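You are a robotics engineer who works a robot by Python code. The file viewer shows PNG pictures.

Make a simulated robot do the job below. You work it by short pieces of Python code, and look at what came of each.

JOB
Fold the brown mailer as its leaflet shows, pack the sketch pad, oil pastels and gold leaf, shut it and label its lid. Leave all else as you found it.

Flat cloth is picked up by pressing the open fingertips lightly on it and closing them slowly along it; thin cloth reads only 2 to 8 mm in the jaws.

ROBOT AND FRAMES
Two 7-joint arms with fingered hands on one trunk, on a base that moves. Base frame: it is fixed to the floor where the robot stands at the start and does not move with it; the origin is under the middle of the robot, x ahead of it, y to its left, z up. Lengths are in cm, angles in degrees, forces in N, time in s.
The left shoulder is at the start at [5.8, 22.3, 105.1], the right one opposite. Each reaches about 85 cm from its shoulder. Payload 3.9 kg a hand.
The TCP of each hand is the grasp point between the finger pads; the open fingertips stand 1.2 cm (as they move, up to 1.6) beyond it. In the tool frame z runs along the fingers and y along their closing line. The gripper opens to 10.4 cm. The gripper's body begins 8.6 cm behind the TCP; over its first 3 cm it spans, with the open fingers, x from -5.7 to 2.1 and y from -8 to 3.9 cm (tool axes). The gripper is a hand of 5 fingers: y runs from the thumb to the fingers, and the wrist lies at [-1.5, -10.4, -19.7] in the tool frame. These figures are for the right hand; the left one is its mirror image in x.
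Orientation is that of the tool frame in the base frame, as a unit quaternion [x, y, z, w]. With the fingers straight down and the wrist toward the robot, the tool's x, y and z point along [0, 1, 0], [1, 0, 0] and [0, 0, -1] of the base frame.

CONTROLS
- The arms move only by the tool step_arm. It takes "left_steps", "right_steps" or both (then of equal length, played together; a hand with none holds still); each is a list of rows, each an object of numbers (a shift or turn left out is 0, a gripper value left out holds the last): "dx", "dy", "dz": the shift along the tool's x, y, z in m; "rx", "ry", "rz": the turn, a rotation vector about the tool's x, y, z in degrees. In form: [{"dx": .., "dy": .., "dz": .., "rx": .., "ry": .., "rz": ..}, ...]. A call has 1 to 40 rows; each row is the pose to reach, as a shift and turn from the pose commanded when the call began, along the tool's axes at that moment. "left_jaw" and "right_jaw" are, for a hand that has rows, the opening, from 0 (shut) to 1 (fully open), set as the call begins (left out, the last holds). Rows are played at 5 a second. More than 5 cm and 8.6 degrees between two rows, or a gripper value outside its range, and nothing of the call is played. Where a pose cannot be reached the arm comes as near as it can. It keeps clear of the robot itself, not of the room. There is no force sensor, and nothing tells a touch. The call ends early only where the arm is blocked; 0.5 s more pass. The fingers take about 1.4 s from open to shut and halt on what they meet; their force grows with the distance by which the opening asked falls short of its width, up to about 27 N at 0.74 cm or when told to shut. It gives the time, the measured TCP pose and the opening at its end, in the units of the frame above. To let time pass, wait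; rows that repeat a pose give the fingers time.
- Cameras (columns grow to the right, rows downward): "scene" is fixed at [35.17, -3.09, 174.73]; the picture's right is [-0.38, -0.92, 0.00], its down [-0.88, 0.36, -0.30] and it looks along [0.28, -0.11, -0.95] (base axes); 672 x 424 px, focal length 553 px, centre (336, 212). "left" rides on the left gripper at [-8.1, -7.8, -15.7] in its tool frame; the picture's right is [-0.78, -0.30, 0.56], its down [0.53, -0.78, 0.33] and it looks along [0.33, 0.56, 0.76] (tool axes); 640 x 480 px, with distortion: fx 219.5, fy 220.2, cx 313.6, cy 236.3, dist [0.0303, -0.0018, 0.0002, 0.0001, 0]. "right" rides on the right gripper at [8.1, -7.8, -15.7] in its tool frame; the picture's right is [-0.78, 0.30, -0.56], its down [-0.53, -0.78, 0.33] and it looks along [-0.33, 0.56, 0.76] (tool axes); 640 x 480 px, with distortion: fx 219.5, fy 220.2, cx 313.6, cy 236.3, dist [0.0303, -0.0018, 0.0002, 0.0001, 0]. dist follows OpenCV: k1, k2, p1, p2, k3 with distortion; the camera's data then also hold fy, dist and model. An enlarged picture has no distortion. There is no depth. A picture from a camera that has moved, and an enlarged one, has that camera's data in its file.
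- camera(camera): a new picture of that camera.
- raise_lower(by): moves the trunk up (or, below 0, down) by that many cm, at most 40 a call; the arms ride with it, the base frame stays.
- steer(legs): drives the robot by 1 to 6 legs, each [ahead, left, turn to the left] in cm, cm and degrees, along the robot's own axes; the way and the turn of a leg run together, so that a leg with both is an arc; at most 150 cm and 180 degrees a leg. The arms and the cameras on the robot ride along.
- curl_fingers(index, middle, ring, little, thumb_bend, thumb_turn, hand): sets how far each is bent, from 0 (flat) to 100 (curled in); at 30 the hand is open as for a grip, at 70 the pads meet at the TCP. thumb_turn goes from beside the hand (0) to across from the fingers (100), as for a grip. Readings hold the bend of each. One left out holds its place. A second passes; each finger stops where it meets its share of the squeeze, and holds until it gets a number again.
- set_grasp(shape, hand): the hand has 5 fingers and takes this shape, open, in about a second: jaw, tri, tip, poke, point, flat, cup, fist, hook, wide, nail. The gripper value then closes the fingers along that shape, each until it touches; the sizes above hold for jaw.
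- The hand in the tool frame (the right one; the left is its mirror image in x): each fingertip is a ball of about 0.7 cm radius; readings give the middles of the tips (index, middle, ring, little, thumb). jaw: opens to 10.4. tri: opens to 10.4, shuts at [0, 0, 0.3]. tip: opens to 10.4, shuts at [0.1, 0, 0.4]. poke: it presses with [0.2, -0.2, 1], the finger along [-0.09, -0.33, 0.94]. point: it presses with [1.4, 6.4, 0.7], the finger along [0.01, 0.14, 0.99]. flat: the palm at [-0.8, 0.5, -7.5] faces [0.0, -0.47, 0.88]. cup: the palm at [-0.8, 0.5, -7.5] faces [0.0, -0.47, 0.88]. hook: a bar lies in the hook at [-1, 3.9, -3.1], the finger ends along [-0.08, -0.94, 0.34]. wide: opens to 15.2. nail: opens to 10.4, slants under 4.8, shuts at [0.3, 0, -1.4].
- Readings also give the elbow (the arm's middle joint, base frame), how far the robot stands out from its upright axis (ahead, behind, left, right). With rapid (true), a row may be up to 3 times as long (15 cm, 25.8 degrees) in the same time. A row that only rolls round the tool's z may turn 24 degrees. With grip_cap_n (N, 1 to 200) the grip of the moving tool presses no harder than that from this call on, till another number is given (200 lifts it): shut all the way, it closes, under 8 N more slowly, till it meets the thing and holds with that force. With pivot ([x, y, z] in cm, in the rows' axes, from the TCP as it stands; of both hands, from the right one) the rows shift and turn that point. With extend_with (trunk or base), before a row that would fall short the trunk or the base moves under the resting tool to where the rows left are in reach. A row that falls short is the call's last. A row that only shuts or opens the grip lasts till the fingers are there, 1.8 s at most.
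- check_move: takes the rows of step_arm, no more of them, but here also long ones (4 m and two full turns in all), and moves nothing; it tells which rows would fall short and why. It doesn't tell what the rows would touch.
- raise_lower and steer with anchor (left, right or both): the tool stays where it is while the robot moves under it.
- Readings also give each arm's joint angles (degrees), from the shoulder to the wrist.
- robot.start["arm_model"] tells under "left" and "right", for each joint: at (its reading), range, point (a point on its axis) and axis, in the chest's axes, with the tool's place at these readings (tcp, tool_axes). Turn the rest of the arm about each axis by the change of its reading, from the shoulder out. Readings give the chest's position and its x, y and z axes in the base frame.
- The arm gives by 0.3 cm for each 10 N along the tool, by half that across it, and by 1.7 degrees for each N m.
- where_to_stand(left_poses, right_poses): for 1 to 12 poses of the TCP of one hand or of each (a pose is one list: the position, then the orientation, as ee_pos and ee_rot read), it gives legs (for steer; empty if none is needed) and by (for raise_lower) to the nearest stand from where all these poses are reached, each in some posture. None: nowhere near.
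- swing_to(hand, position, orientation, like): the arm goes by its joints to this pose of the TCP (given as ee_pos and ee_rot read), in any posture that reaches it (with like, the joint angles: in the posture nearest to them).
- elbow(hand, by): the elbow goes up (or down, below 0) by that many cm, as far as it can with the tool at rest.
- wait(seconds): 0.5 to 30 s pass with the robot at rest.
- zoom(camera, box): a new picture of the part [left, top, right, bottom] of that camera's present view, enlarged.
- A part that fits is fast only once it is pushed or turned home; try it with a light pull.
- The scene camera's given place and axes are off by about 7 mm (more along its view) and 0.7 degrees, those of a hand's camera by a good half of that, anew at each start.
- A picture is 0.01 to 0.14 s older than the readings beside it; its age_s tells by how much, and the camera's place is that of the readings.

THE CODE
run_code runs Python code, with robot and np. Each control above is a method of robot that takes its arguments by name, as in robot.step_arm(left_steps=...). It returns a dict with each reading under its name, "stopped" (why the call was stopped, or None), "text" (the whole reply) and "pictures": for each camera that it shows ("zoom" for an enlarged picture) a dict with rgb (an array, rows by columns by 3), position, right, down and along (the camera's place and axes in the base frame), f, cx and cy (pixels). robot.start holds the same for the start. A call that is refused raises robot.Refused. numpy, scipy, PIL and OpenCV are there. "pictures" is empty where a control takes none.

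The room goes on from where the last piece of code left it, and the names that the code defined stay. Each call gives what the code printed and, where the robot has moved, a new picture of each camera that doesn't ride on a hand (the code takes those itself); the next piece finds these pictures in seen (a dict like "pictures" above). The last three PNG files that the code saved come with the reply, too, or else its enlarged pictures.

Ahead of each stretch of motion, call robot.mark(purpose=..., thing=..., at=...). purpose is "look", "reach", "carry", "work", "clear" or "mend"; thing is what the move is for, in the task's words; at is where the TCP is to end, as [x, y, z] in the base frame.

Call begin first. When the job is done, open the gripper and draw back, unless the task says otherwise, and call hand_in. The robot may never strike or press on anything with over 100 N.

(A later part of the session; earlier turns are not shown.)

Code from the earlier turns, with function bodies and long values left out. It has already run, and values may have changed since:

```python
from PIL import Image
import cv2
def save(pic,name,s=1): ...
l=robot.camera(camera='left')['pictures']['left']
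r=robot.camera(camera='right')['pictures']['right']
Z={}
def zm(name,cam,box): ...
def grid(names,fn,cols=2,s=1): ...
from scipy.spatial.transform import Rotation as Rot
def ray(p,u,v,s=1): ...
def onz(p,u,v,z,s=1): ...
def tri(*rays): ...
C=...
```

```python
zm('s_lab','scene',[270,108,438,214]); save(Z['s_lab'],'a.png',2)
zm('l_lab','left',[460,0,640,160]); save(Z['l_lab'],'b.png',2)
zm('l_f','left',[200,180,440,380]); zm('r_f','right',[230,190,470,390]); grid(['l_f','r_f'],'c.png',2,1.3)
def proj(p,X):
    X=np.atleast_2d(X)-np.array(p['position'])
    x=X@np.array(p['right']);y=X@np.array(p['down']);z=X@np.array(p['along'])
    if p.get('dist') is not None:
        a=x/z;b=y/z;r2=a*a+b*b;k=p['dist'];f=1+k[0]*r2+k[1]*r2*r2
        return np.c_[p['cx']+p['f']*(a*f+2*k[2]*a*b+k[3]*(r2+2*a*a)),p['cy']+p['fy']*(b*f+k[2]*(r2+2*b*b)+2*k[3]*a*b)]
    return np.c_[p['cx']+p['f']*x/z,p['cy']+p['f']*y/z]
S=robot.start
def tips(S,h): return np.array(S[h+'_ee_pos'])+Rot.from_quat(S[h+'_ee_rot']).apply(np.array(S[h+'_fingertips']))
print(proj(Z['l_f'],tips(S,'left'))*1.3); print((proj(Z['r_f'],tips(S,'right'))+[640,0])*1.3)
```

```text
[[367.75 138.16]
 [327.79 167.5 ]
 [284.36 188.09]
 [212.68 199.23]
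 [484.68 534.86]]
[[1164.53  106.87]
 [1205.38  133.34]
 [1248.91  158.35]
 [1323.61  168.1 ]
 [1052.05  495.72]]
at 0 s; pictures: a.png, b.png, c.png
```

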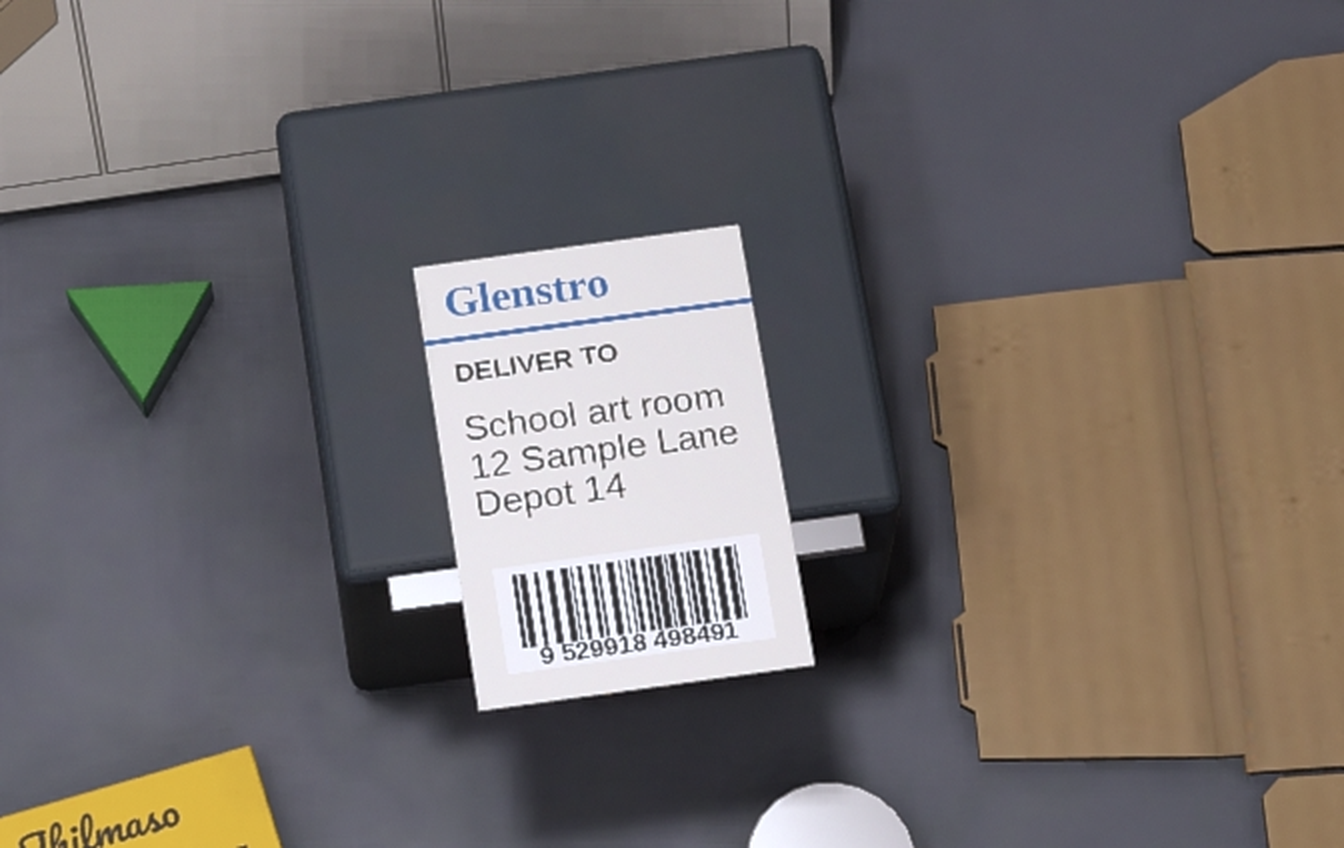

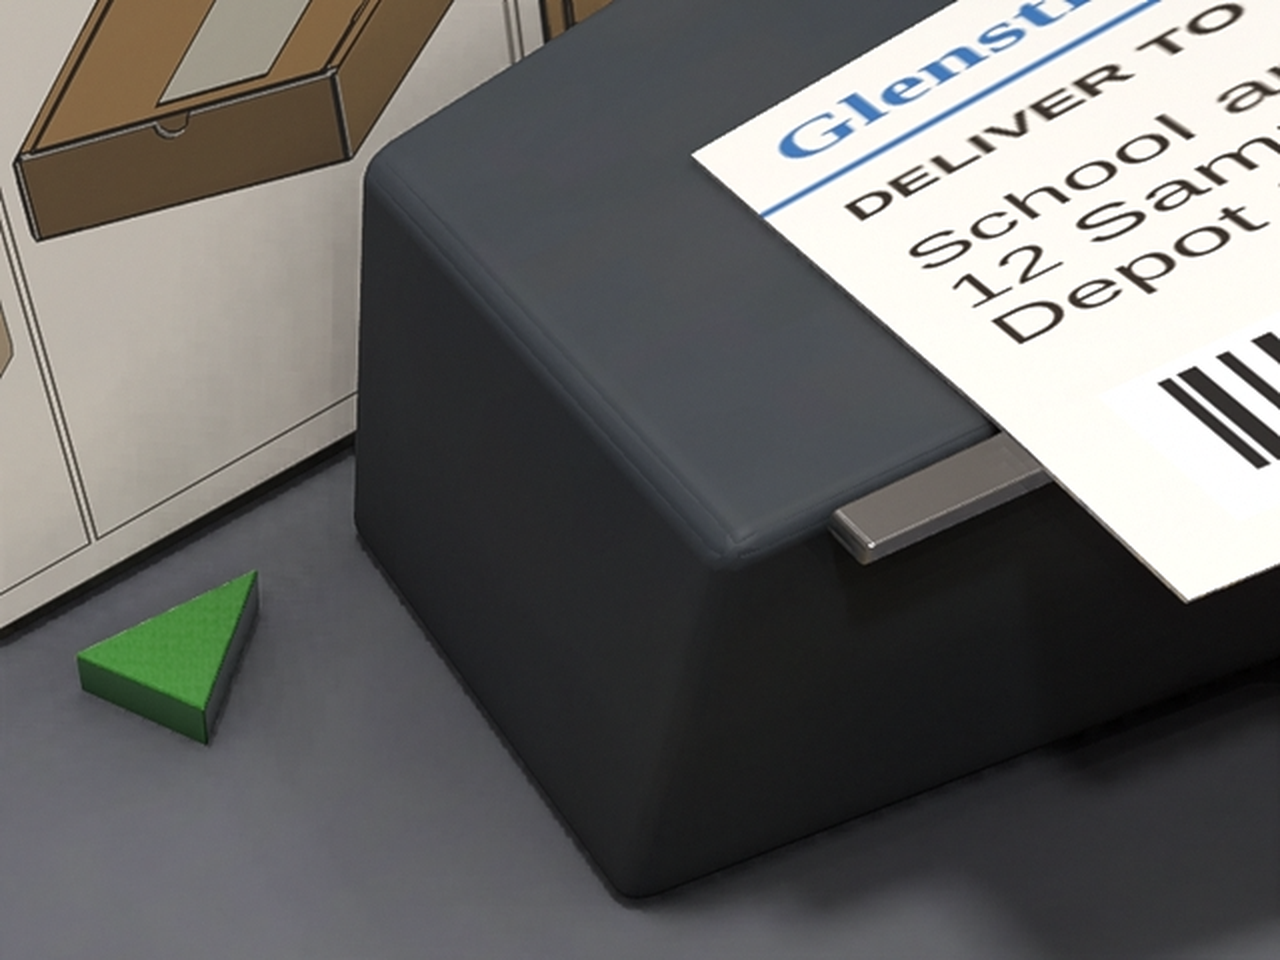

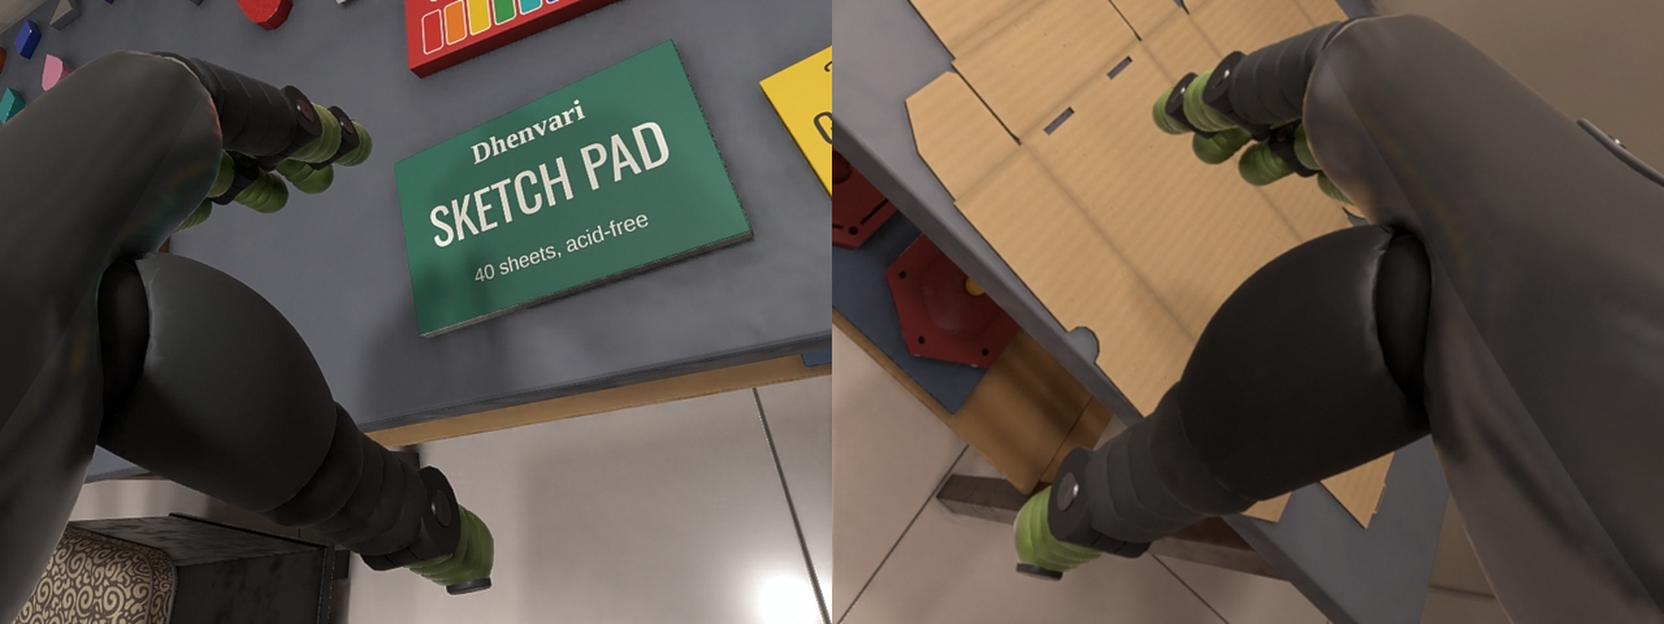

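```python
from PIL import ImageDraw
def overlay(p,pts,s=2,rad=None,lines=None,col=(255,0,0),im=None):
    if im is None:
        im=Image.fromarray(p['rgb']); im=im.resize((int(im.width*s),int(im.height*s)),Image.LANCZOS)
    d=ImageDraw.Draw(im)
    if pts is not None and len(pts):
      for X,(u,v) in zip(np.atleast_2d(pts),proj(p,pts)*s):
        r=3 if rad is None else rad*p['f']*s/((X-p['position'])@p['along'])
        d.ellipse([u-r,v-r,u+r,v+r],outline=col)
    for L in lines or []:
        q=proj(p,L)*s; d.line([tuple(x) for x in q],fill=col,width=1)
    return im
ims=[]
for h in ['left','right']:
    base=l if h=='left' else r
    for idx in [[0,1,2],[4]]:
        c=proj(base,tips(S,h)[idx]).mean(0)
        z=zm('t',h,[int(c[0]-54),int(c[1]-40),int(c[0]+54),int(c[1]+41)])
        Z['ft_%s%d'%(h,idx[0])]=z
        ims.append(np.array(overlay(z,tips(S,h),1,0.7)))
Image.fromarray(np.vstack([np.hstack(ims[:2]),np.hstack(ims[2:])])).save('a.png')
```

```text
at 0 s; pictures: a.png
```

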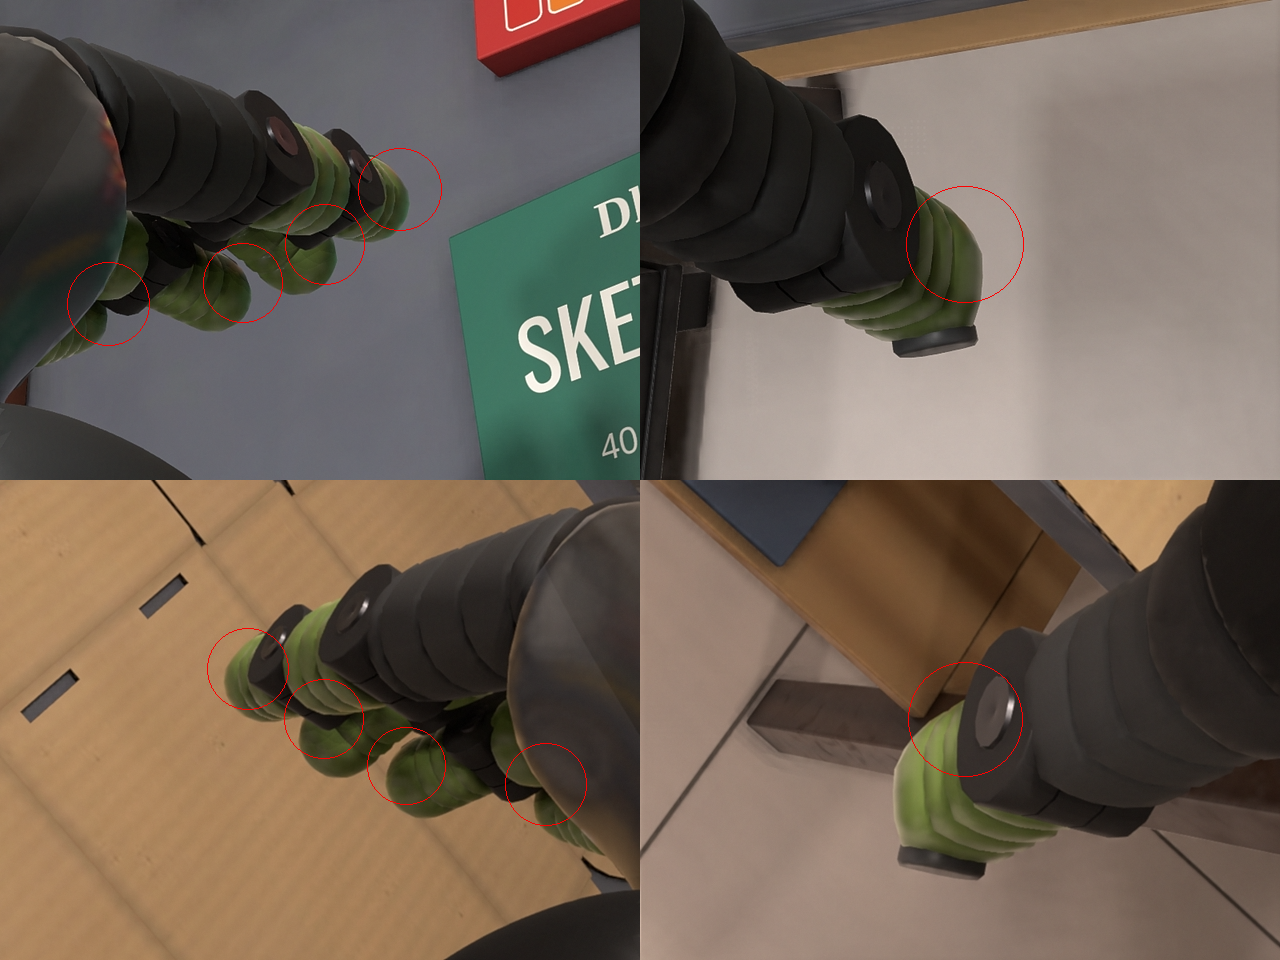

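```python
from scipy.optimize import least_squares
def corr(p,e):
    # e: translation(3, camera axes), rotation(3 deg, camera axes)
    R=np.c_[p['right'],p['down'],p['along']]
    U,_,Vt=np.linalg.svd(R);R=U@Vt
    q=dict(p); q['position']=np.array(p['position'])+R@e[:3]
    R2=R@Rot.from_rotvec(np.radians(e[3:])).as_matrix()
    q['right'],q['down'],q['along']=R2.T
    return q
OBS=[] # (point name, cam, pic, u, v)
def ob(n,cam,k,u,v,s=2): OBS.append((n,cam,Z[k],u/s,v/s))
for i,(k,u,v,u2,v2) in enumerate(C): ob('B%d'%i,'scene',k,u,v); ob('B%d'%i,'right','r1',u2,v2)
def ob3(n,s=None,l_=None,r_=None):
    if s: ob(n,'scene','s_it',*s)
    if l_: ob(n,'left','l_it',*l_)
    if r_: ob(n,'right','r_it',*r_)
ob3('gFL',(804,584),(653,425),(771,331));ob3('gFR',(1129,489),(1007,246),(1063,583));ob3('gNR',(1199,717),(1198,444),(883,667));ob3('gNL',(870,814),(779,618),(548,394))
ob3('gNRb',None,(1191,463),(883,692))
ob3('pFR',(682,459),(514,354),(828,237));ob3('pNR',(741,835),(639,657),(437,286));ob3('pNRb',None,(642,667),(442,317))
ob3('oFL',(116,120),(93,265));ob3('oFR',(666,76),(448,96),(1159,214));ob3('oNR',(677,313),(490,246),(961,219));ob3('oNL',(117,358),(103,404))
ob3('oNRb',(683,328),(496,268),(963,258));ob3('oNLb',(130,373),(119,416))
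ob('LFL','scene','s_lab',413,267);ob('LFR','scene','s_lab',739,224);ob('LNR','scene','s_lab',815,665);ob('LNL','scene','s_lab',478,712)
ob('LFL','right','r2',648,201);ob('LFR','right','r2',890,482);ob('LNR','right','r2',544,636);ob('LNL','right','r2',238,305)
ob('LFL','left','l_lab',691,155);ob('LNL','left','l_lab',1186,602)
ob('rNR','right','r3',1004,822);ob('rNR','scene','b',1153,656)
FT=[('left','ft_left0',0,368,197,.12),('left','ft_left0',1,297,255,.12),('left','ft_left0',2,210,291,.12),('left','ft_left4',4,284,278,.35),
    ('right','ft_right0',0,266,198,.12),('right','ft_right0',1,340,257,.12),('right','ft_right0',2,427,297,.12),('right','ft_right4',4,312,318,.35)]
FTO=[(h,Z[k],tips(S,h)[i],u,v,sg) for h,k,i,u,v,sg in FT]
SAME=[['gFL','gFR','gNR','gNL'],['pFR','pNR'],['oFL','oFR','oNR','oNL'],['gNRb','pNRb','oNRb','oNLb'],['LFL','LFR','LNL','LNR'],['B4','B5','B6','B7']]
cams=['scene','left','right']
def bundle(verbose=True):
    names=sorted({o[0] for o in OBS})
    X0=np.array([tri(*[ray(o[2],o[3],o[4]) for o in OBS if o[0]==n])[0] for n in names])
    def res(x):
        E={c:x[6*i:6*i+6] for i,c in enumerate(cams)}; X=dict(zip(names,x[18:].reshape(-1,3)))
        r=[]
        for c in cams: r+=list(E[c]/(np.array([.5,.5,.9,.5,.5,.5]) if c=='scene' else np.array([.35,.35,.5,.35,.35,.35])))
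        for n,c,p,u,v in OBS: r+=list((proj(corr(p,E[c]),X[n])[0]-[u,v])/1.0)
        for h,p,T,u,v,sg in FTO:
            r+=list((proj(corr(p,E[h]),T)[0]-[u,v])/(sg*p['f']/((T-p['position'])@p['along'])))
        for g in SAME:
            zs=np.array([X[n][2] for n in g]); r+=list((zs-zs.mean())/0.03)
        r.append((X['B4'][2]-X['gNRb'][2]-0.2)/0.1)
        return np.array(r)
    s=least_squares(res,np.r_[np.zeros(18),X0.ravel()],loss='soft_l1')
    E={c:s.x[6*i:6*i+6] for i,c in enumerate(cams)}; X=dict(zip(names,s.x[18:].reshape(-1,3)))
    if verbose:
        print(E,s.cost); 
        cov=np.linalg.inv(s.jac.T@s.jac); print('sd',np.sqrt(np.diag(cov))[:21])
    return E,X,res(s.x)
E,X,rr=bundle()
for n in X: print(n,X[n])
print(rr[18:])
```

```text
{'scene': array([-0.6 ,  0.08,  0.4 , -0.3 ,  0.06,  0.46]), 'left': array([ 0.47, -0.21,  0.07, -0.11,  0.12, -0.16]), 'right': array([-0.08, -0.21,  0.88, -0.04, -0.35, -0.32])} 12.19648151644558
sd [0.41 0.35 0.33 0.22 0.23 0.17 0.12 0.1  0.33 0.23 0.22 0.18 0.1  0.1  0.26 0.18 0.17 0.14 0.38 0.11 0.43]
B0 [ 70.17 -27.29  80.09]
B1 [ 59.78 -23.67  80.04]
B10 [ 82.39 -40.01  79.96]
B11 [ 78.33 -38.61  80.03]
B12 [ 83.09 -45.08  79.93]
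B13 [ 72.2  -34.55  80.05]
B2 [ 68.91 -33.13  80.05]
B3 [ 57.18 -29.07  79.92]
B4 [ 65.29 -38.28  80.1 ]
B5 [ 62.75 -37.86  80.1 ]
B6 [ 59.22 -36.2   80.1 ]
B7 [ 56.69 -35.78  80.1 ]
B8 [ 50.13 -32.83  80.13]
B9 [ 53.69 -28.19  79.9 ]
LFL [ 72.64 -15.48  87.39]
LFR [ 70.85 -22.28  87.38]
LNL [ 62.88 -12.9   87.35]
LNR [ 61.06 -19.73  87.38]
gFL [66.94 -1.22 80.7 ]
gFR [66.2  -8.67 80.7 ]
gNL [61.49 -0.69 80.72]
gNR [60.76 -8.12 80.7 ]
gNRb [60.73 -8.12 79.92]
oFL [83.34  9.34 81.01]
oFR [79.45 -2.58 81.01]
oNL [77.81 11.1  81.01]
oNLb [77.87 11.1  79.92]
oNR [73.92 -0.85 81.01]
oNRb [74.01 -0.81 79.92]
pFR [70.81  0.26 80.57]
pNR [62.22  2.03 80.57]
pNRb [62.19  2.06 79.91]
rNR [ 45.48 -65.14  80.1 ]
[ 0.04 -0.04 -0.06 -0.01 -0.02  0.03  0.04 -0.    0.42 -0.33 -0.66 -0.13 -0.04  0.05  0.06  0.    0.29  0.05 -0.11 -0.33 -0.17 -0.04  0.05  0.19  0.21  0.11
 -0.   -0.28 -0.33  0.1   0.26  0.21 -0.08  0.11  0.12  0.   -0.05  0.09  0.09 -0.01  0.08 -0.04 -0.11 -0.05 -0.16  0.09  0.22  0.08  0.26 -0.1  -0.36 -0.17
  0.08 -0.06 -0.12 -0.03  0.07  0.53 -0.23 -0.43  0.08  0.01  0.06  0.33  0.06  0.17  0.54 -0.52 -0.32 -0.45  0.41  0.08 -0.18 -0.21 -0.22  0.04 -0.28  0.1
  0.08  0.68 -0.18 -0.25 -0.26  0.52  0.04  0.01  0.17  0.71  0.52 -0.44  0.29 -0.84 -0.22 -0.09 -0.71  0.42  0.36 -0.45 -0.25 -0.27 -0.13 -0.04  0.27  0.05
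 -0.14  0.47 -0.05 -0.36  0.28 -0.1   0.32  0.3  -0.68  0.51  0.69 -0.04  0.1   0.24 -0.31 -0.39 -0.3  -0.08  0.17 -0.12 -0.15  0.28 -0.04 -0.17  0.16  0.27
  0.12  0.06 -0.48  0.21 -0.06  0.01  0.11 -0.92  0.15  0.44  0.32  0.29  0.02  0.04 -0.5  -0.52 -0.2   0.18  0.24 -0.03  0.    0.01 -0.   -0.    0.25  0.27
 -0.27 -0.2   0.51  0.16 -0.08 -0.54 -0.45  0.11  0.31 -0.96 -0.05  0.39  0.53 -0.86 -0.03 -0.12 -0.25  0.4  -0.04  0.04  0.04 -0.09  0.13 -0.07  0.12 -0.26
  0.1   0.04  0.58  0.16 -0.79  0.05 -0.01  0.04 -0.06  0.03 -0.19]
at 0 s; pictures: none, as the robot has not moved
```

```python
def cp(p,cam): return corr(p,E[cam])
TZ=79.92
def P(k,u,v,z=80.1,cam='scene',s=2): return onz(cp(Z[k],cam),u,v,z,s)
slL=np.mean([P('a',614,138),P('a',633,137),P('a',648,239),P('a',628,240),P('a',651,398),P('a',671,396),P('a',686,502),P('a',665,504)],0)
slR=np.mean([P('b',528,286),P('b',546,284),P('b',568,384),P('b',549,387),P('b',580,543),P('b',599,541),P('b',621,646),P('b',602,648)],0)
O=(slL+slR)/2; U=(slR-slL); print(np.linalg.norm(U)); U/=np.linalg.norm(U); V=np.cross([0,0,1],U)
O[2]=TZ
print(O,U,V,np.degrees(np.arctan2(V[1],V[0])))
RB=np.c_[U,V,[0,0,1]]
def tob(X): return (np.array(X)-O)@RB
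def tow(x): return O+np.array(x)@RB.T
for k,pts in dict(a=[(94,130),(139,582),(345,87),(406,596),(345,103),(321,106),(403,579),(378,579),(614,138),(648,239),(651,398),(686,502),(700,810),(698,801),(558,801),(438,749),(422,621),(438,602),(667,586),(668,571),(655,575),(595,64),(586,74),(373,76),(353,62),(86,184),(94,265),(113,446),(121,529),(1107,783),(1204,776),(1152,733)],
  b=[(497,7),(498,15),(632,15),(747,62),(772,178),(759,194),(538,208),(553,220),(788,200),(900,705),(1047,211),(1153,656),(1072,260),(1153,599),(880,713),(895,728)],
  c=[(83,356),(104,512),(258,262),(259,287),(319,689),(288,702),(320,697),(1102,648),(1136,647),(1017,215),(995,215),(279,259),(267,160),(342,82),(873,50),(1219,286),(1252,440),(1022,240),(1186,587),(180,610)]).items():
    for u,v in pts: print(k,(u,v),tob(P(k,u,v))[:2])
def ortho(p,z,ur,vr,ppc=12,R=None,Oo=None):
    R=RB if R is None else R; Oo=O if Oo is None else Oo
    us=np.arange(ur[0],ur[1],1/ppc); vs=np.arange(vr[1],vr[0],-1/ppc)
    uu,vv=np.meshgrid(us,vs); Xw=Oo+np.c_[uu.ravel(),vv.ravel(),np.full(uu.size,z)]@R.T
    q=proj(p,Xw).astype(np.float32)-0.5
    im=cv2.remap(p['rgb'],q[:,0].reshape(uu.shape),q[:,1].reshape(uu.shape),cv2.INTER_CUBIC)
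    im=Image.fromarray(im); d=ImageDraw.Draw(im,'RGBA')
    st=5 if ppc<25 else 1
    for a in range(int(np.ceil(ur[0]/st))*st,int(ur[1]),st):
        d.line([((a-ur[0])*ppc,0),((a-ur[0])*ppc,im.height)],fill=(0,255,255,90 if a%5==0 else 35)); 
        if a%5==0 or ppc>=25: d.text(((a-ur[0])*ppc+2,2),str(a),fill=(255,255,0))
    for a in range(int(np.ceil(vr[0]/st))*st,int(vr[1]),st):
        d.line([(0,(vr[1]-a)*ppc),(im.width,(vr[1]-a)*ppc)],fill=(0,255,255,90 if a%5==0 else 35)); d.text((2,(vr[1]-a)*ppc+2),str(a),fill=(255,255,0))
    return im
sc0=robot.camera(camera='scene')['pictures']['scene']
ortho(cp(sc0,'scene'),0,(-85,45),(-35,50),12).save('a.png')
for n in X: print(n,tob(X[n]))
```

```text
19.464656316053407
[ 57.83 -46.23  79.92] [-0.33 -0.95  0.  ] [ 0.95 -0.33  0.  ] -18.99286447196466
a (94, 130) [-21.93   5.5 ]
a (139, 582) [-21.97  -5.51]
a (345, 87) [-16.02   6.18]
a (406, 596) [-16.04  -6.25]
a (345, 103) [-16.06   5.78]
a (321, 106) [-16.63   5.74]
a (403, 579) [-16.06  -5.85]
a (378, 579) [-16.62  -5.81]
a (614, 138) [-9.96  4.48]
a (648, 239) [-9.51  1.93]
a (651, 398) [-9.95 -1.94]
a (686, 502) [-9.49 -4.47]
a (700, 810) [-10.15 -11.62]
a (698, 801) [-10.16 -11.41]
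a (558, 801) [-13.24 -11.2 ]
a (438, 749) [-15.74  -9.84]
a (422, 621) [-15.75  -6.86]
a (438, 602) [-15.34  -6.44]
a (667, 586) [-10.18  -6.42]
a (668, 571) [-10.11  -6.07]
a (655, 575) [-10.42  -6.14]
a (595, 64) [-10.16   6.36]
a (586, 74) [-10.4    6.12]
a (373, 76) [-15.34   6.41]
a (353, 62) [-15.76   6.8 ]
a (86, 184) [-22.24   4.17]
a (94, 265) [-22.25   2.16]
a (113, 446) [-22.24  -2.25]
a (121, 529) [-22.25  -4.24]
a (1107, 783) [ -1.1  -11.62]
a (1204, 776) [  1.07 -11.61]
a (1152, 733) [  0.08 -10.55]
b (497, 7) [10.1  11.62]
b (498, 15) [10.08 11.41]
b (632, 15) [13.24 11.19]
b (747, 62) [15.71  9.79]
b (772, 178) [15.69  6.78]
b (759, 194) [15.31  6.4 ]
b (538, 208) [10.1  6.4]
b (553, 220) [10.39  6.07]
b (788, 200) [15.95  6.2 ]
b (900, 705) [15.96 -6.29]
b (1047, 211) [21.92  5.51]
b (1153, 656) [21.9  -5.52]
b (1072, 260) [22.23  4.24]
b (1153, 599) [22.21 -4.17]
b (880, 713) [15.47 -6.44]
b (895, 728) [15.73 -6.82]
c (83, 356) [-13.91  21.12]
c (104, 512) [-13.88  16.87]
c (258, 262) [-9.36 23.41]
c (259, 287) [-9.42 22.72]
c (319, 689) [-9.36 11.86]
c (288, 702) [-10.13  11.57]
c (320, 697) [-9.36 11.65]
c (1102, 648) [ 9.26 11.65]
c (1136, 647) [10.07 11.62]
c (1017, 215) [ 9.31 23.44]
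c (995, 215) [ 8.77 23.48]
c (279, 259) [-8.84 23.46]
c (267, 160) [-8.79 26.24]
c (342, 82) [-6.66 28.32]
c (873, 50) [ 6.57 28.33]
c (1219, 286) [13.86 21.14]
c (1252, 440) [13.86 16.9 ]
c (1022, 240) [ 9.31 22.74]
c (1186, 587) [11.55 13.11]
c (180, 610) [-12.38  14.15]
B0 [-21.93   5.51   0.17]
B1 [-21.96  -5.5    0.12]
B10 [-13.87  21.2    0.04]
B11 [-13.88  16.9    0.11]
B12 [-9.3  23.52  0.01]
B13 [-15.72   9.79   0.13]
B2 [-15.99   6.22   0.13]
B3 [-16.01  -6.2    0.  ]
B4 [-9.95  4.48  0.18]
B5 [-9.51  1.93  0.18]
B6 [-9.94 -1.94  0.18]
B7 [-9.51 -4.47  0.18]
B8 [-10.16 -11.63   0.21]
B9 [-15.71  -9.78  -0.02]
LFL [-33.9    4.     7.47]
LFR [-26.88   4.53   7.46]
LNL [-33.16  -6.06   7.43]
LNR [-26.1   -5.56   7.46]
gFL [-45.53  -6.03   0.78]
gFR [-38.24  -4.3    0.78]
gNL [-44.25 -11.35   0.8 ]
gNR [-36.98  -9.63   0.78]
gNRb [-36.98  -9.66  -0.  ]
oFL [-60.84   6.04   1.09]
oFR [-48.31   6.24   1.09]
oNL [-60.71   0.24   1.09]
oNLb [-60.73   0.29  -0.  ]
oNR [-48.15   0.45   1.09]
oNRb [-48.21   0.52  -0.  ]
pFR [-48.19  -2.85   0.65]
pNR [-47.06 -11.56   0.65]
pNRb [-47.08 -11.59  -0.01]
rNR [21.9  -5.52  0.18]
at 0 s; pictures: a.png
```

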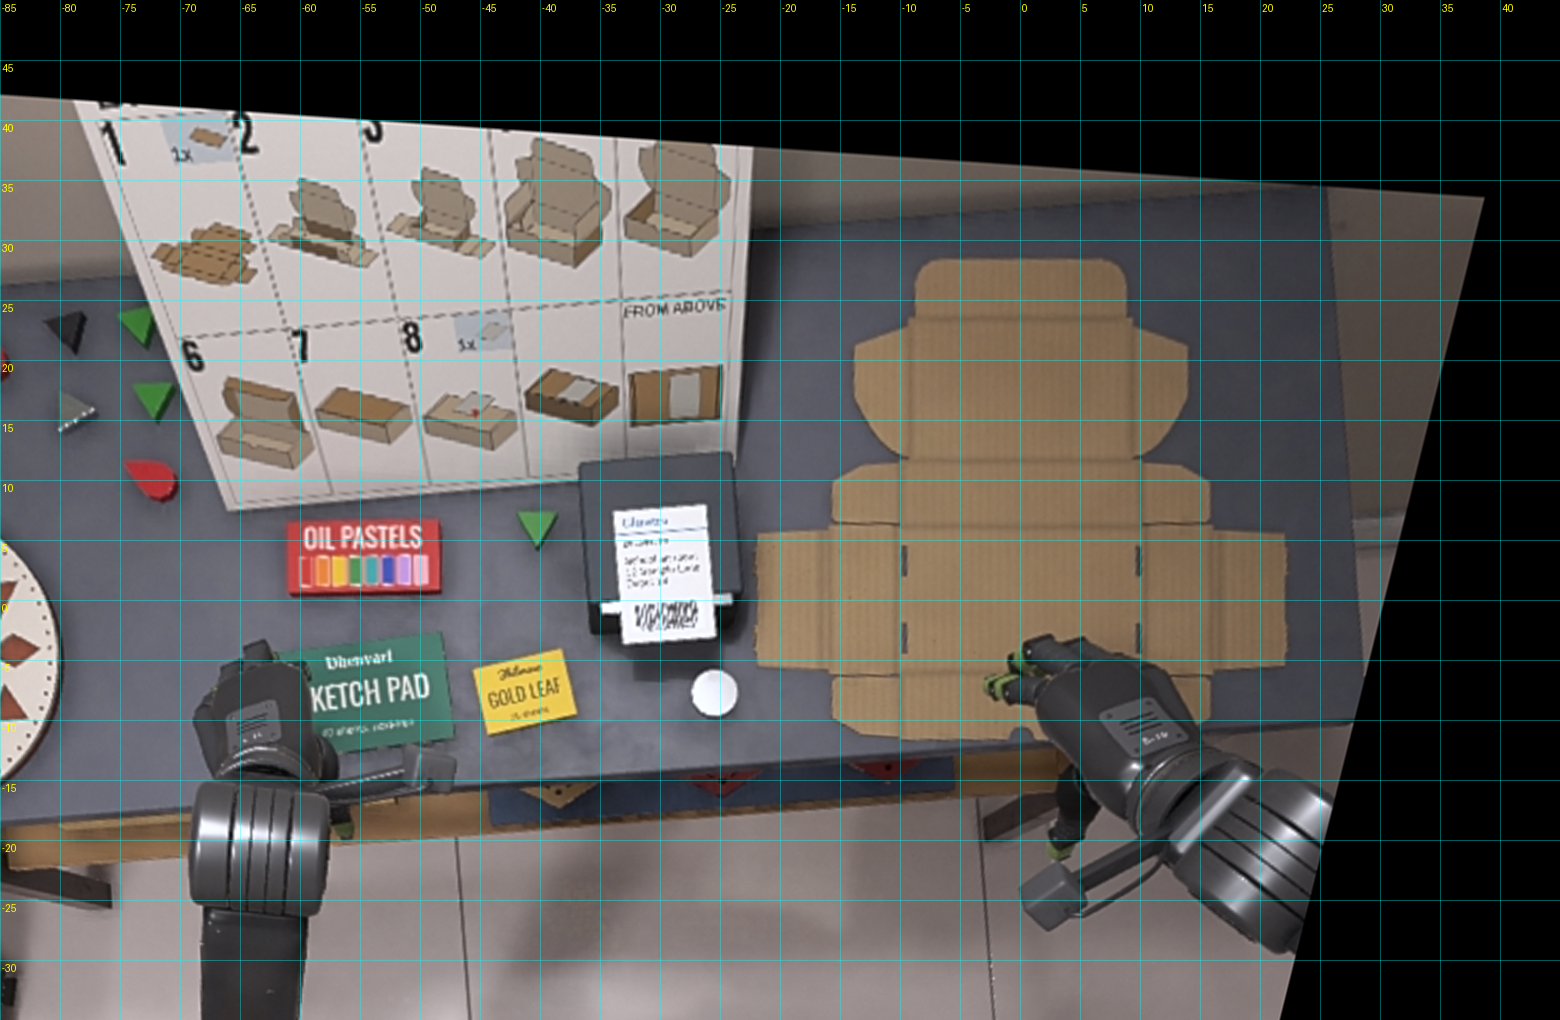

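```python
zm('r_room','right',[300,330,500,480]); save(Z['r_room'],'a.png',2)
zm('s_edge','scene',[300,200,660,424]); save(Z['s_edge'],'b.png',2)
ortho(cp(r,'right'),-TZ,(-70,110),(-120,50),6).save('c.png')
```

```text
at 0 s; pictures: a.png, b.png, c.png
```

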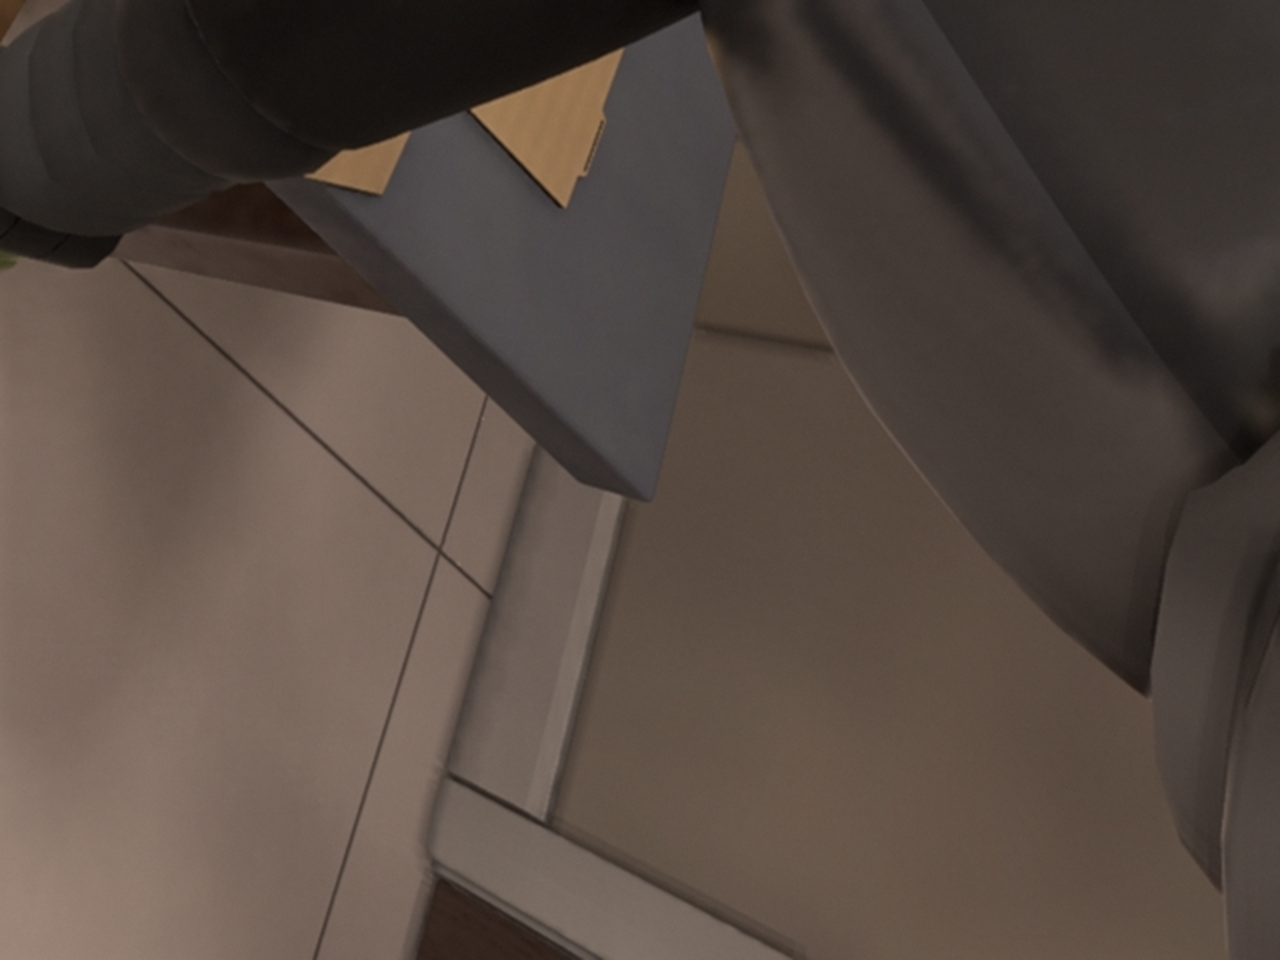

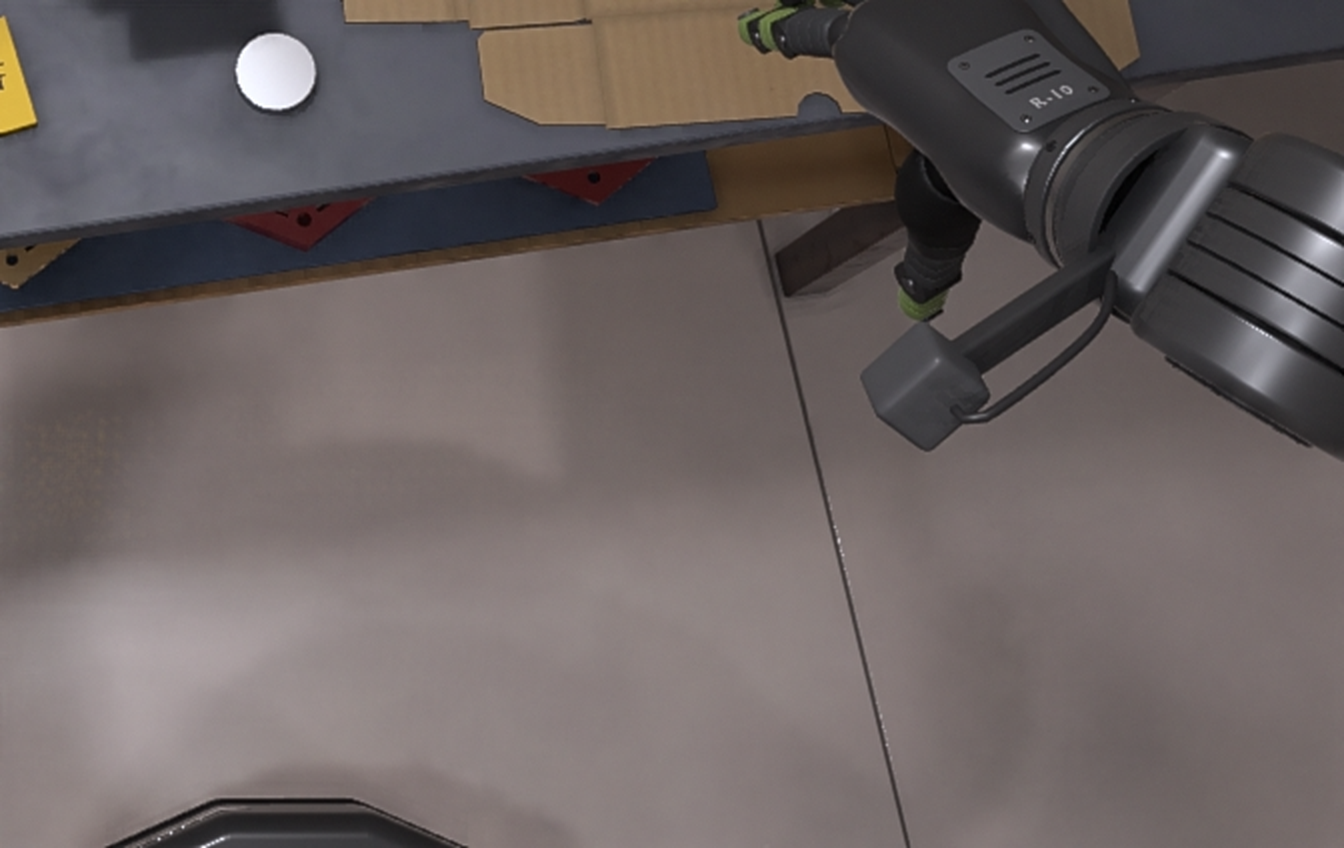

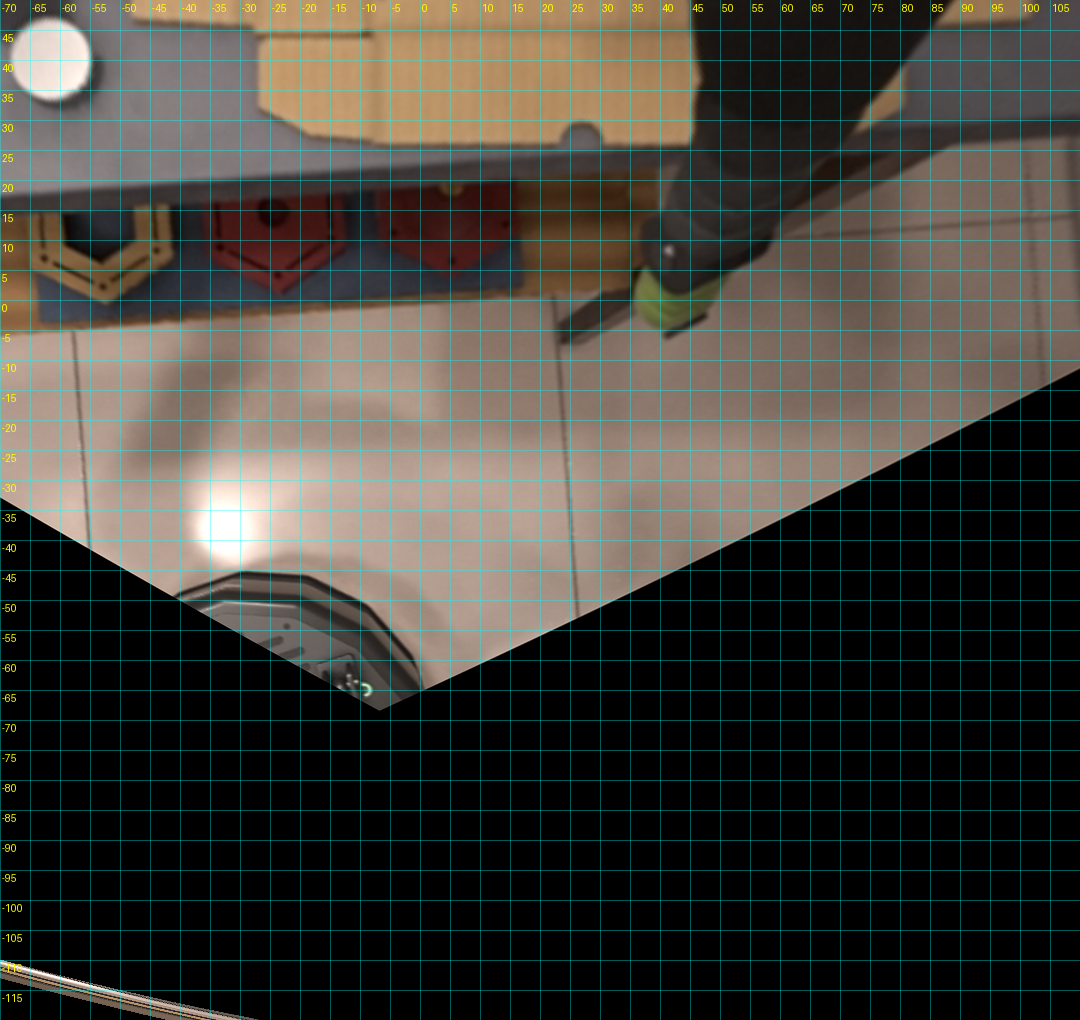

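```python
for k,cam,pts in [('s_edge','scene',[(0,237),(400,180),(700,137),(1344,52)]),('r1','right',[(0,622),(365,958)]),('r_room','right',[(280,183),(648,497),(735,145)]),('r_it','right',[(0,128),(860,958)]),('l_it','left',[(60,958),(1279,715)])]:
    for u,v in pts: print(k,tob(P(k,u,v,TZ,cam))[:2])
for n,(u,v) in dict(FL=(78,552),NL=(119,820),FR=(514,354),NR=(639,657)).items(): print(n,tob(P('l_it',u,v,80.57,'left')))
AM=S['arm_model']
def fk(h,q):
    m=AM[h]; R=np.eye(3); t=np.zeros(3); pts=[];axs=[]
    for i in range(7):
        p=np.array(m['point'][i]);a=np.array(m['axis'][i]);a=a/np.linalg.norm(a)
        pts.append(R@p+t);axs.append(R@a)
        Ri=Rot.from_rotvec(a*np.radians(q[i]-m['at'][i])).as_matrix()
        t=R@(p-Ri@p)+t; R=R@Ri
    return R@np.array(m['tcp'])+t,R@np.array(m['tool_axes']).T,np.array(pts),np.array(axs)
for h in ['left','right']:
    for q in [[0]*7,[0,0,0,90,0,0,0],[30,20,0,90,0,0,0]]:
        p,R,pts,ax=fk(h,q); print(h,q,p,'\n',R.T,'\n',pts[[1,3,5]])
```

```text
s_edge [-39.01 -14.84]
s_edge [-20.12 -13.4 ]
s_edge [ -5.76 -12.29]
s_edge [ 25.6  -10.23]
r1 [-16.77 -13.04]
r1 [ -7.22 -12.06]
r_room [ 12.82 -11.77]
r_room [28.64 -9.74]
r_room [28.03  1.44]
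r_it [-51.42 -15.76]
r_it [-31.28 -14.24]
l_it [-63.54 -16.82]
l_it [-37.47 -14.59]
FL [-62.12  -4.63   0.65]
NL [-60.98 -13.34   0.65]
FR [-48.19  -2.81   0.65]
NR [-47.05 -11.56   0.65]
left [0, 0, 0, 0, 0, 0, 0] [  0.46  20.83 -85.03] 
 [[ 0.   1.  -0. ]
 [ 0.8 -0.  -0.6]
 [-0.6 -0.  -0.8]] 
 [[  3.83  22.44   0.  ]
 [  5.89  22.4  -32.75]
 [  3.94  22.36 -62.99]]
left [0, 0, 0, 90, 0, 0, 0] [ 58.17  20.88 -38.18] 
 [[ 0.   1.  -0. ]
 [ 0.6  0.   0.8]
 [ 0.8 -0.  -0.6]] 
 [[  3.83  22.44   0.  ]
 [  5.89  22.4  -32.75]
 [ 36.13  22.39 -34.7 ]]
left [30, 20, 0, 90, 0, 0, 0] [69.09 34.1  -4.36] 
 [[-0.17  0.94  0.29]
 [ 0.14 -0.27  0.95]
 [ 0.97  0.21 -0.09]] 
 [[  3.84  22.44   0.  ]
 [ 21.01  33.61 -25.64]
 [ 48.11  34.3  -12.1 ]]
right [0, 0, 0, 0, 0, 0, 0] [  0.42 -20.78 -84.97] 
 [[ 0.   1.  -0. ]
 [ 0.8 -0.  -0.6]
 [-0.6 -0.  -0.8]] 
 [[  3.83 -22.17   0.07]
 [  5.87 -22.22 -32.69]
 [  3.92 -22.26 -62.93]]
right [0, 0, 0, 90, 0, 0, 0] [ 58.16 -20.75 -38.14] 
 [[ 0.   1.  -0. ]
 [ 0.6  0.   0.8]
 [ 0.8 -0.  -0.6]] 
 [[  3.83 -22.17   0.07]
 [  5.87 -22.22 -32.69]
 [ 36.12 -22.24 -34.64]]
right [30, 20, 0, 90, 0, 0, 0] [ 69.08 -33.89  -4.28] 
 [[ 0.17  0.94 -0.3 ]
 [ 0.14  0.27  0.95]
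 [ 0.97 -0.21 -0.09]] 
 [[  3.83 -22.17   0.07]
 [ 20.98 -33.42 -25.55]
 [ 48.09 -34.1  -12.01]]
at 0 s; pictures: none, as the robot has not moved
```

```python
th=np.radians(4.15)
OT=tow([0,-11.97,0]); RT=RB@Rot.from_rotvec([0,0,th]).as_matrix()
def toT(X): return (np.array(X,float)-OT)@RT
def toW(x): return OT+np.array(x,float)@RT.T
R0=np.array([[-1,0,0],[0,1,0],[0,0,-1.]]).T
def ori(yaw=0,pitch=0,roll=0):
    return Rot.from_euler('ZXY',[yaw,pitch,roll],degrees=True).as_matrix()@R0
def poseW(p,R): return list(toW(p))+list(Rot.from_matrix(RT@R).as_quat())
print('robot in T',toT([0,0,0]),'box',toT(O),'heading',np.degrees(np.arctan2(RT[1,1],RT[0,1])))
for n in ['gFL','gNR','oFL','oNR','pFR','pNR','LFL','LNR']: print(n,toT(X[n]))
def ik(h,pc,Rc,q0,it=60,w=0.02):
    q=np.array(q0,float); rg=np.array(AM[h]['range'])
    for _ in range(it):
        p,R,pts,ax=fk(h,q)
        e=np.r_[(pc-p)/30,Rot.from_matrix(Rc@R.T).as_rotvec()]
        if np.linalg.norm(e)<1e-3: break
        J=np.r_[np.cross(ax,p-pts).T/30,ax.T]
        dq=J.T@np.linalg.solve(J@J.T+w**2*np.eye(6),e)
        dq*=min(1,0.4/np.abs(dq).max())
        q=np.clip(q+np.degrees(dq),rg[:,0]+2,rg[:,1]-2)
    return q,np.linalg.norm(e)
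def chestT(a,b,zc,yaw=0,tilt=5):
    Rc=Rot.from_euler('ZY',[90+yaw,tilt],degrees=True).as_matrix()
    return np.array([a,b+2,zc-TZ]),Rc
def test(h,p,R,ch,q0=[30,40,-20,80,0,0,0]):
    c,Rc=ch; best=None
    for s in [[30,40,-20,80,0,-30,0],[30,40,-20,80,60,-50,0],[30,40,-20,80,-60,-50,0],[30,40,-20,80,0,40,0]]:
        q,e=ik(h,Rc.T@(np.array(p)-c),Rc.T@R,s)
        if best is None or e<best[1]-1e-3: best=(q,e)
    q,e=best; pts=fk(h,q)[2]
    return q.round(0),round(e,3),(c+Rc@pts[3]).round(0),(c+Rc@pts[5]).round(0)
def tcp_for(pt,R,off): return np.array(pt,float)-R@np.array(off,float)
FLAT=[0.8,10.6,-2.6]
POS=[('left',[0,10,1.3],ori(-15)),('left',[0,1,1.3],ori(-15)),
 ('right',tcp_for([11,17,1.2],ori(85,8),FLAT),ori(85,8)),('right',tcp_for([11,6,4],ori(85,8),FLAT),ori(85,8)),
 ('right',tcp_for([7,-7,-1.5],ori(30,20),FLAT),ori(30,20)),('right',tcp_for([18,-1,-1.5],ori(10,20),FLAT),ori(10,20)),
 ('right',[12,4,4],ori(90)),('left',[-6,4,4],ori(-90)),('left',[-54,10,1],ori(-90)),('left',[-54,19,1],ori(0)),('left',[-30,8,7.5],ori(0,80)),('right',[3,20,20],ori(0,60))]
for a,b,zc in [(0,-48,118),(-3,-45,120)]:
    print(a,b,zc)
    for h,p,R in POS: print(h,np.array(p),*test(h,p,R,chestT(a,b,zc)))
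w=robot.where_to_stand(left_poses=[poseW(p,R) for h,p,R in POS if h=='left'],right_poses=[poseW(p,R) for h,p,R in POS if h=='right']); print(w['text'])
```

```text
robot in T [-29.01 -55.8  -79.92] box [ 0.87 11.94  0.  ] heading -14.84286447196466
gFL [-44.98   9.22   0.78]
gNR [-36.72   5.01   0.78]
oFL [-59.38  22.36   1.09]
oNR [-47.12  15.87   1.09]
pFR [-47.4   12.58   0.65]
pNR [-46.91   3.82   0.65]
LFL [-32.65  18.38   7.47]
LNR [-25.57   8.28   7.46]
0 -48 118
left [ 0.  10.   1.3] [ 37.  -2. -33.  85.   4. -78.  20.] 0.0 [-20. -23.  11.] [-4.  0. 21.]
left [0.  1.  1.3] [ 25.   1. -36. 105.  -1. -86.  23.] 0.0 [-22. -29.   8.] [-4. -9. 21.]
right [21.17 16.91 -2.85] [  77.   23. -102.   27.  -29.   67.   78.] 0.059 [ 33. -13.  28.] [34. 15. 16.]
right [21.17  5.91 -0.05] [ 57.  44. -61.  71. 109. -65. -77.] 0.001 [ 44. -22.  23.] [34.  6. 18.]
right [ 12.23 -14.46  -7.57] [-20.  33. -26. 123.   3. -29.  15.] 0.0 [ 39. -52.  12.] [ 22. -28.   7.]
right [20.36 -9.79 -7.57] [-22.  26. -13. 121.  -4. -33.  24.] 0.0 [ 36. -54.  10.] [ 25. -26.   7.]
right [12  4  4] [ 60.  36. -61.  83.  92. -70. -55.] 0.0 [ 40. -19.  23.] [22.  5. 24.]
left [-6  4  4] [ 60.  28. -60.  82.  86. -70. -49.] 0.0 [-36. -17.  22.] [-16.   5.  24.]
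left [-54  10   1] [  70.   47.  -47.   27.   91. -102. -115.] 0.261 [-45. -20.  29.] [-60.   6.  25.]
left [-54  19   1] [ 68.  36. -32.  17.  66. -49. -36.] 0.001 [-41. -17.  27.] [-55.   9.  21.]
left [-30.    8.    7.5] [  1.   4.  12.  89. -14.  34.  21.] 0.0 [-25. -43.   5.] [-32. -13.   1.]
right [ 3 20 20] [ 25. -18. -13.  92. -50. -23.  33.] 0.0 [ 11. -30.   9.] [ 5. -2. 21.]
-3 -45 120
left [ 0.  10.   1.3] [ 32.  -5. -35.  87.  -1. -77.  22.] 0.0 [-22. -23.  12.] [-4.  0. 21.]
left [0.  1.  1.3] [ 20.  -2. -39. 105.  -8. -85.  25.] 0.0 [-23. -29.   9.] [-4. -9. 21.]
right [21.17 16.91 -2.85] [  68.   20.  -63.   13.  114.  -78. -107.] 0.012 [ 28. -11.  27.] [34. 17. 15.]
right [21.17  5.91 -0.05] [ 52.  49. -61.  74. 111. -63. -80.] 0.0 [ 43. -22.  25.] [34.  6. 18.]
right [ 12.23 -14.46  -7.57] [-28.  37. -22. 121.   3. -20.  16.] 0.0 [ 38. -52.  16.] [ 22. -28.   7.]
right [20.36 -9.79 -7.57] [-29.  28.  -9. 119.  -3. -25.  25.] 0.0 [ 34. -54.  15.] [ 25. -26.   7.]
right [12  4  4] [ 56.  43. -61.  89.  93. -68. -57.] 0.001 [ 40. -19.  25.] [22.  5. 24.]
left [-6  4  4] [ 56.  26. -61.  87.  80. -68. -44.] 0.0 [-38. -15.  21.] [-16.   5.  24.]
left [-54  10   1] [  65.   46.  -47.   27.   95.  -97. -116.] 0.135 [-48. -18.  29.] [-62.   9.  23.]
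left [-54  19   1] [ 51.  43. -29.  46.  60. -51. -17.] 0.0 [-47. -20.  24.] [-55.   9.  21.]
left [-30.    8.    7.5] [ -4.  -1.  12.  90. -18.  38.  21.] 0.0 [-25. -42.   7.] [-32. -13.   1.]
right [ 3 20 20] [ 19. -15. -13.  99. -44. -21.  29.] 0.0 [ 10. -30.  10.] [ 5. -2. 21.]
legs: [[22.5, -22.5, 0.0]]
by: 10.0
at 0 s; pictures: scene
```

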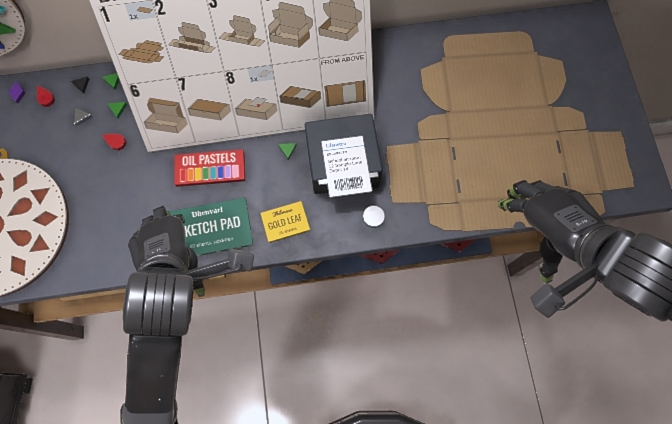

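```python
from scipy.spatial.transform import Slerp
CMD={}; LAST={}
def meas(h,r=None):
    r=r or LAST['r']; return toT(r[h+'_ee_pos']),RT.T@Rot.from_quat(r[h+'_ee_rot']).as_matrix()
def tipsT(h,r=None):
    r=r or LAST['r']; return toT(tips(r,h))
def ypr(R): return Rot.from_matrix(R@R0.T).as_euler('ZXY',degrees=True)
def sync(hs=('left','right')):
    for h in hs: CMD[h]=meas(h)
def rep(r,hs=('left','right')):
    LAST['r']=r
    if r.get('stopped'): print('STOPPED:',r['stopped'])
    print('t',r['time_s'])
    for h in hs:
        p,R=meas(h); s=''
        if h in CMD: s='err %s %.1fdeg'%(p-CMD[h][0],np.degrees(Rot.from_matrix(R@CMD[h][1].T).magnitude()))
        print(h,p,ypr(R).round(1),'w',r[h+'_width'],s,'q',np.round(r[h+'_joint angles']),'elb',toT(r[h+'_elbow']).round(0))
    return r
# leaflet plane check
zm('s_lf','scene',[285,40,397,111])
Fp=tri(ray(cp(Z['s_lf'],'scene'),0,0),ray(cp(Z['r2'],'right'),0,0))
robot.mark(purpose='reach',thing='brown mailer',at=list(toW([-12,20,22])))
rep(robot.raise_lower(by=10.5))
print(LAST['r']['chest position'],LAST['r']['chest axes'],LAST['r']['trunk travel left (down, up)'],LAST['r']['stands out'],LAST['r']['robot x, y, heading'])
save(Z['s_lf'],'a.png',2)
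```

```text
t 1.9
left [-55.31   0.73  21.99] [14.8  0.   0. ] w 10.37  q [  62.    4.  -22.   84.   11. -103.   22.] elb [-60. -31.  21.]
right [-6.16 -5.22 28.57] [14.8 -0.2  0.1] w 10.35  q [ -4. 120.  13. 119.  94. -50.  42.] elb [ 18. -37.  53.]
[-1.39, -0.08, 116.45] [[0.9988, 0.0001, -0.048], [0.0, 1.0, 0.0016], [0.048, -0.0016, 0.9988]] [-28.0, 11.1] [69.0, 37.8, 29.8, 58.7] [-0.14, 0.08, -0.0]
at 2 s; pictures: scene, a.png
```

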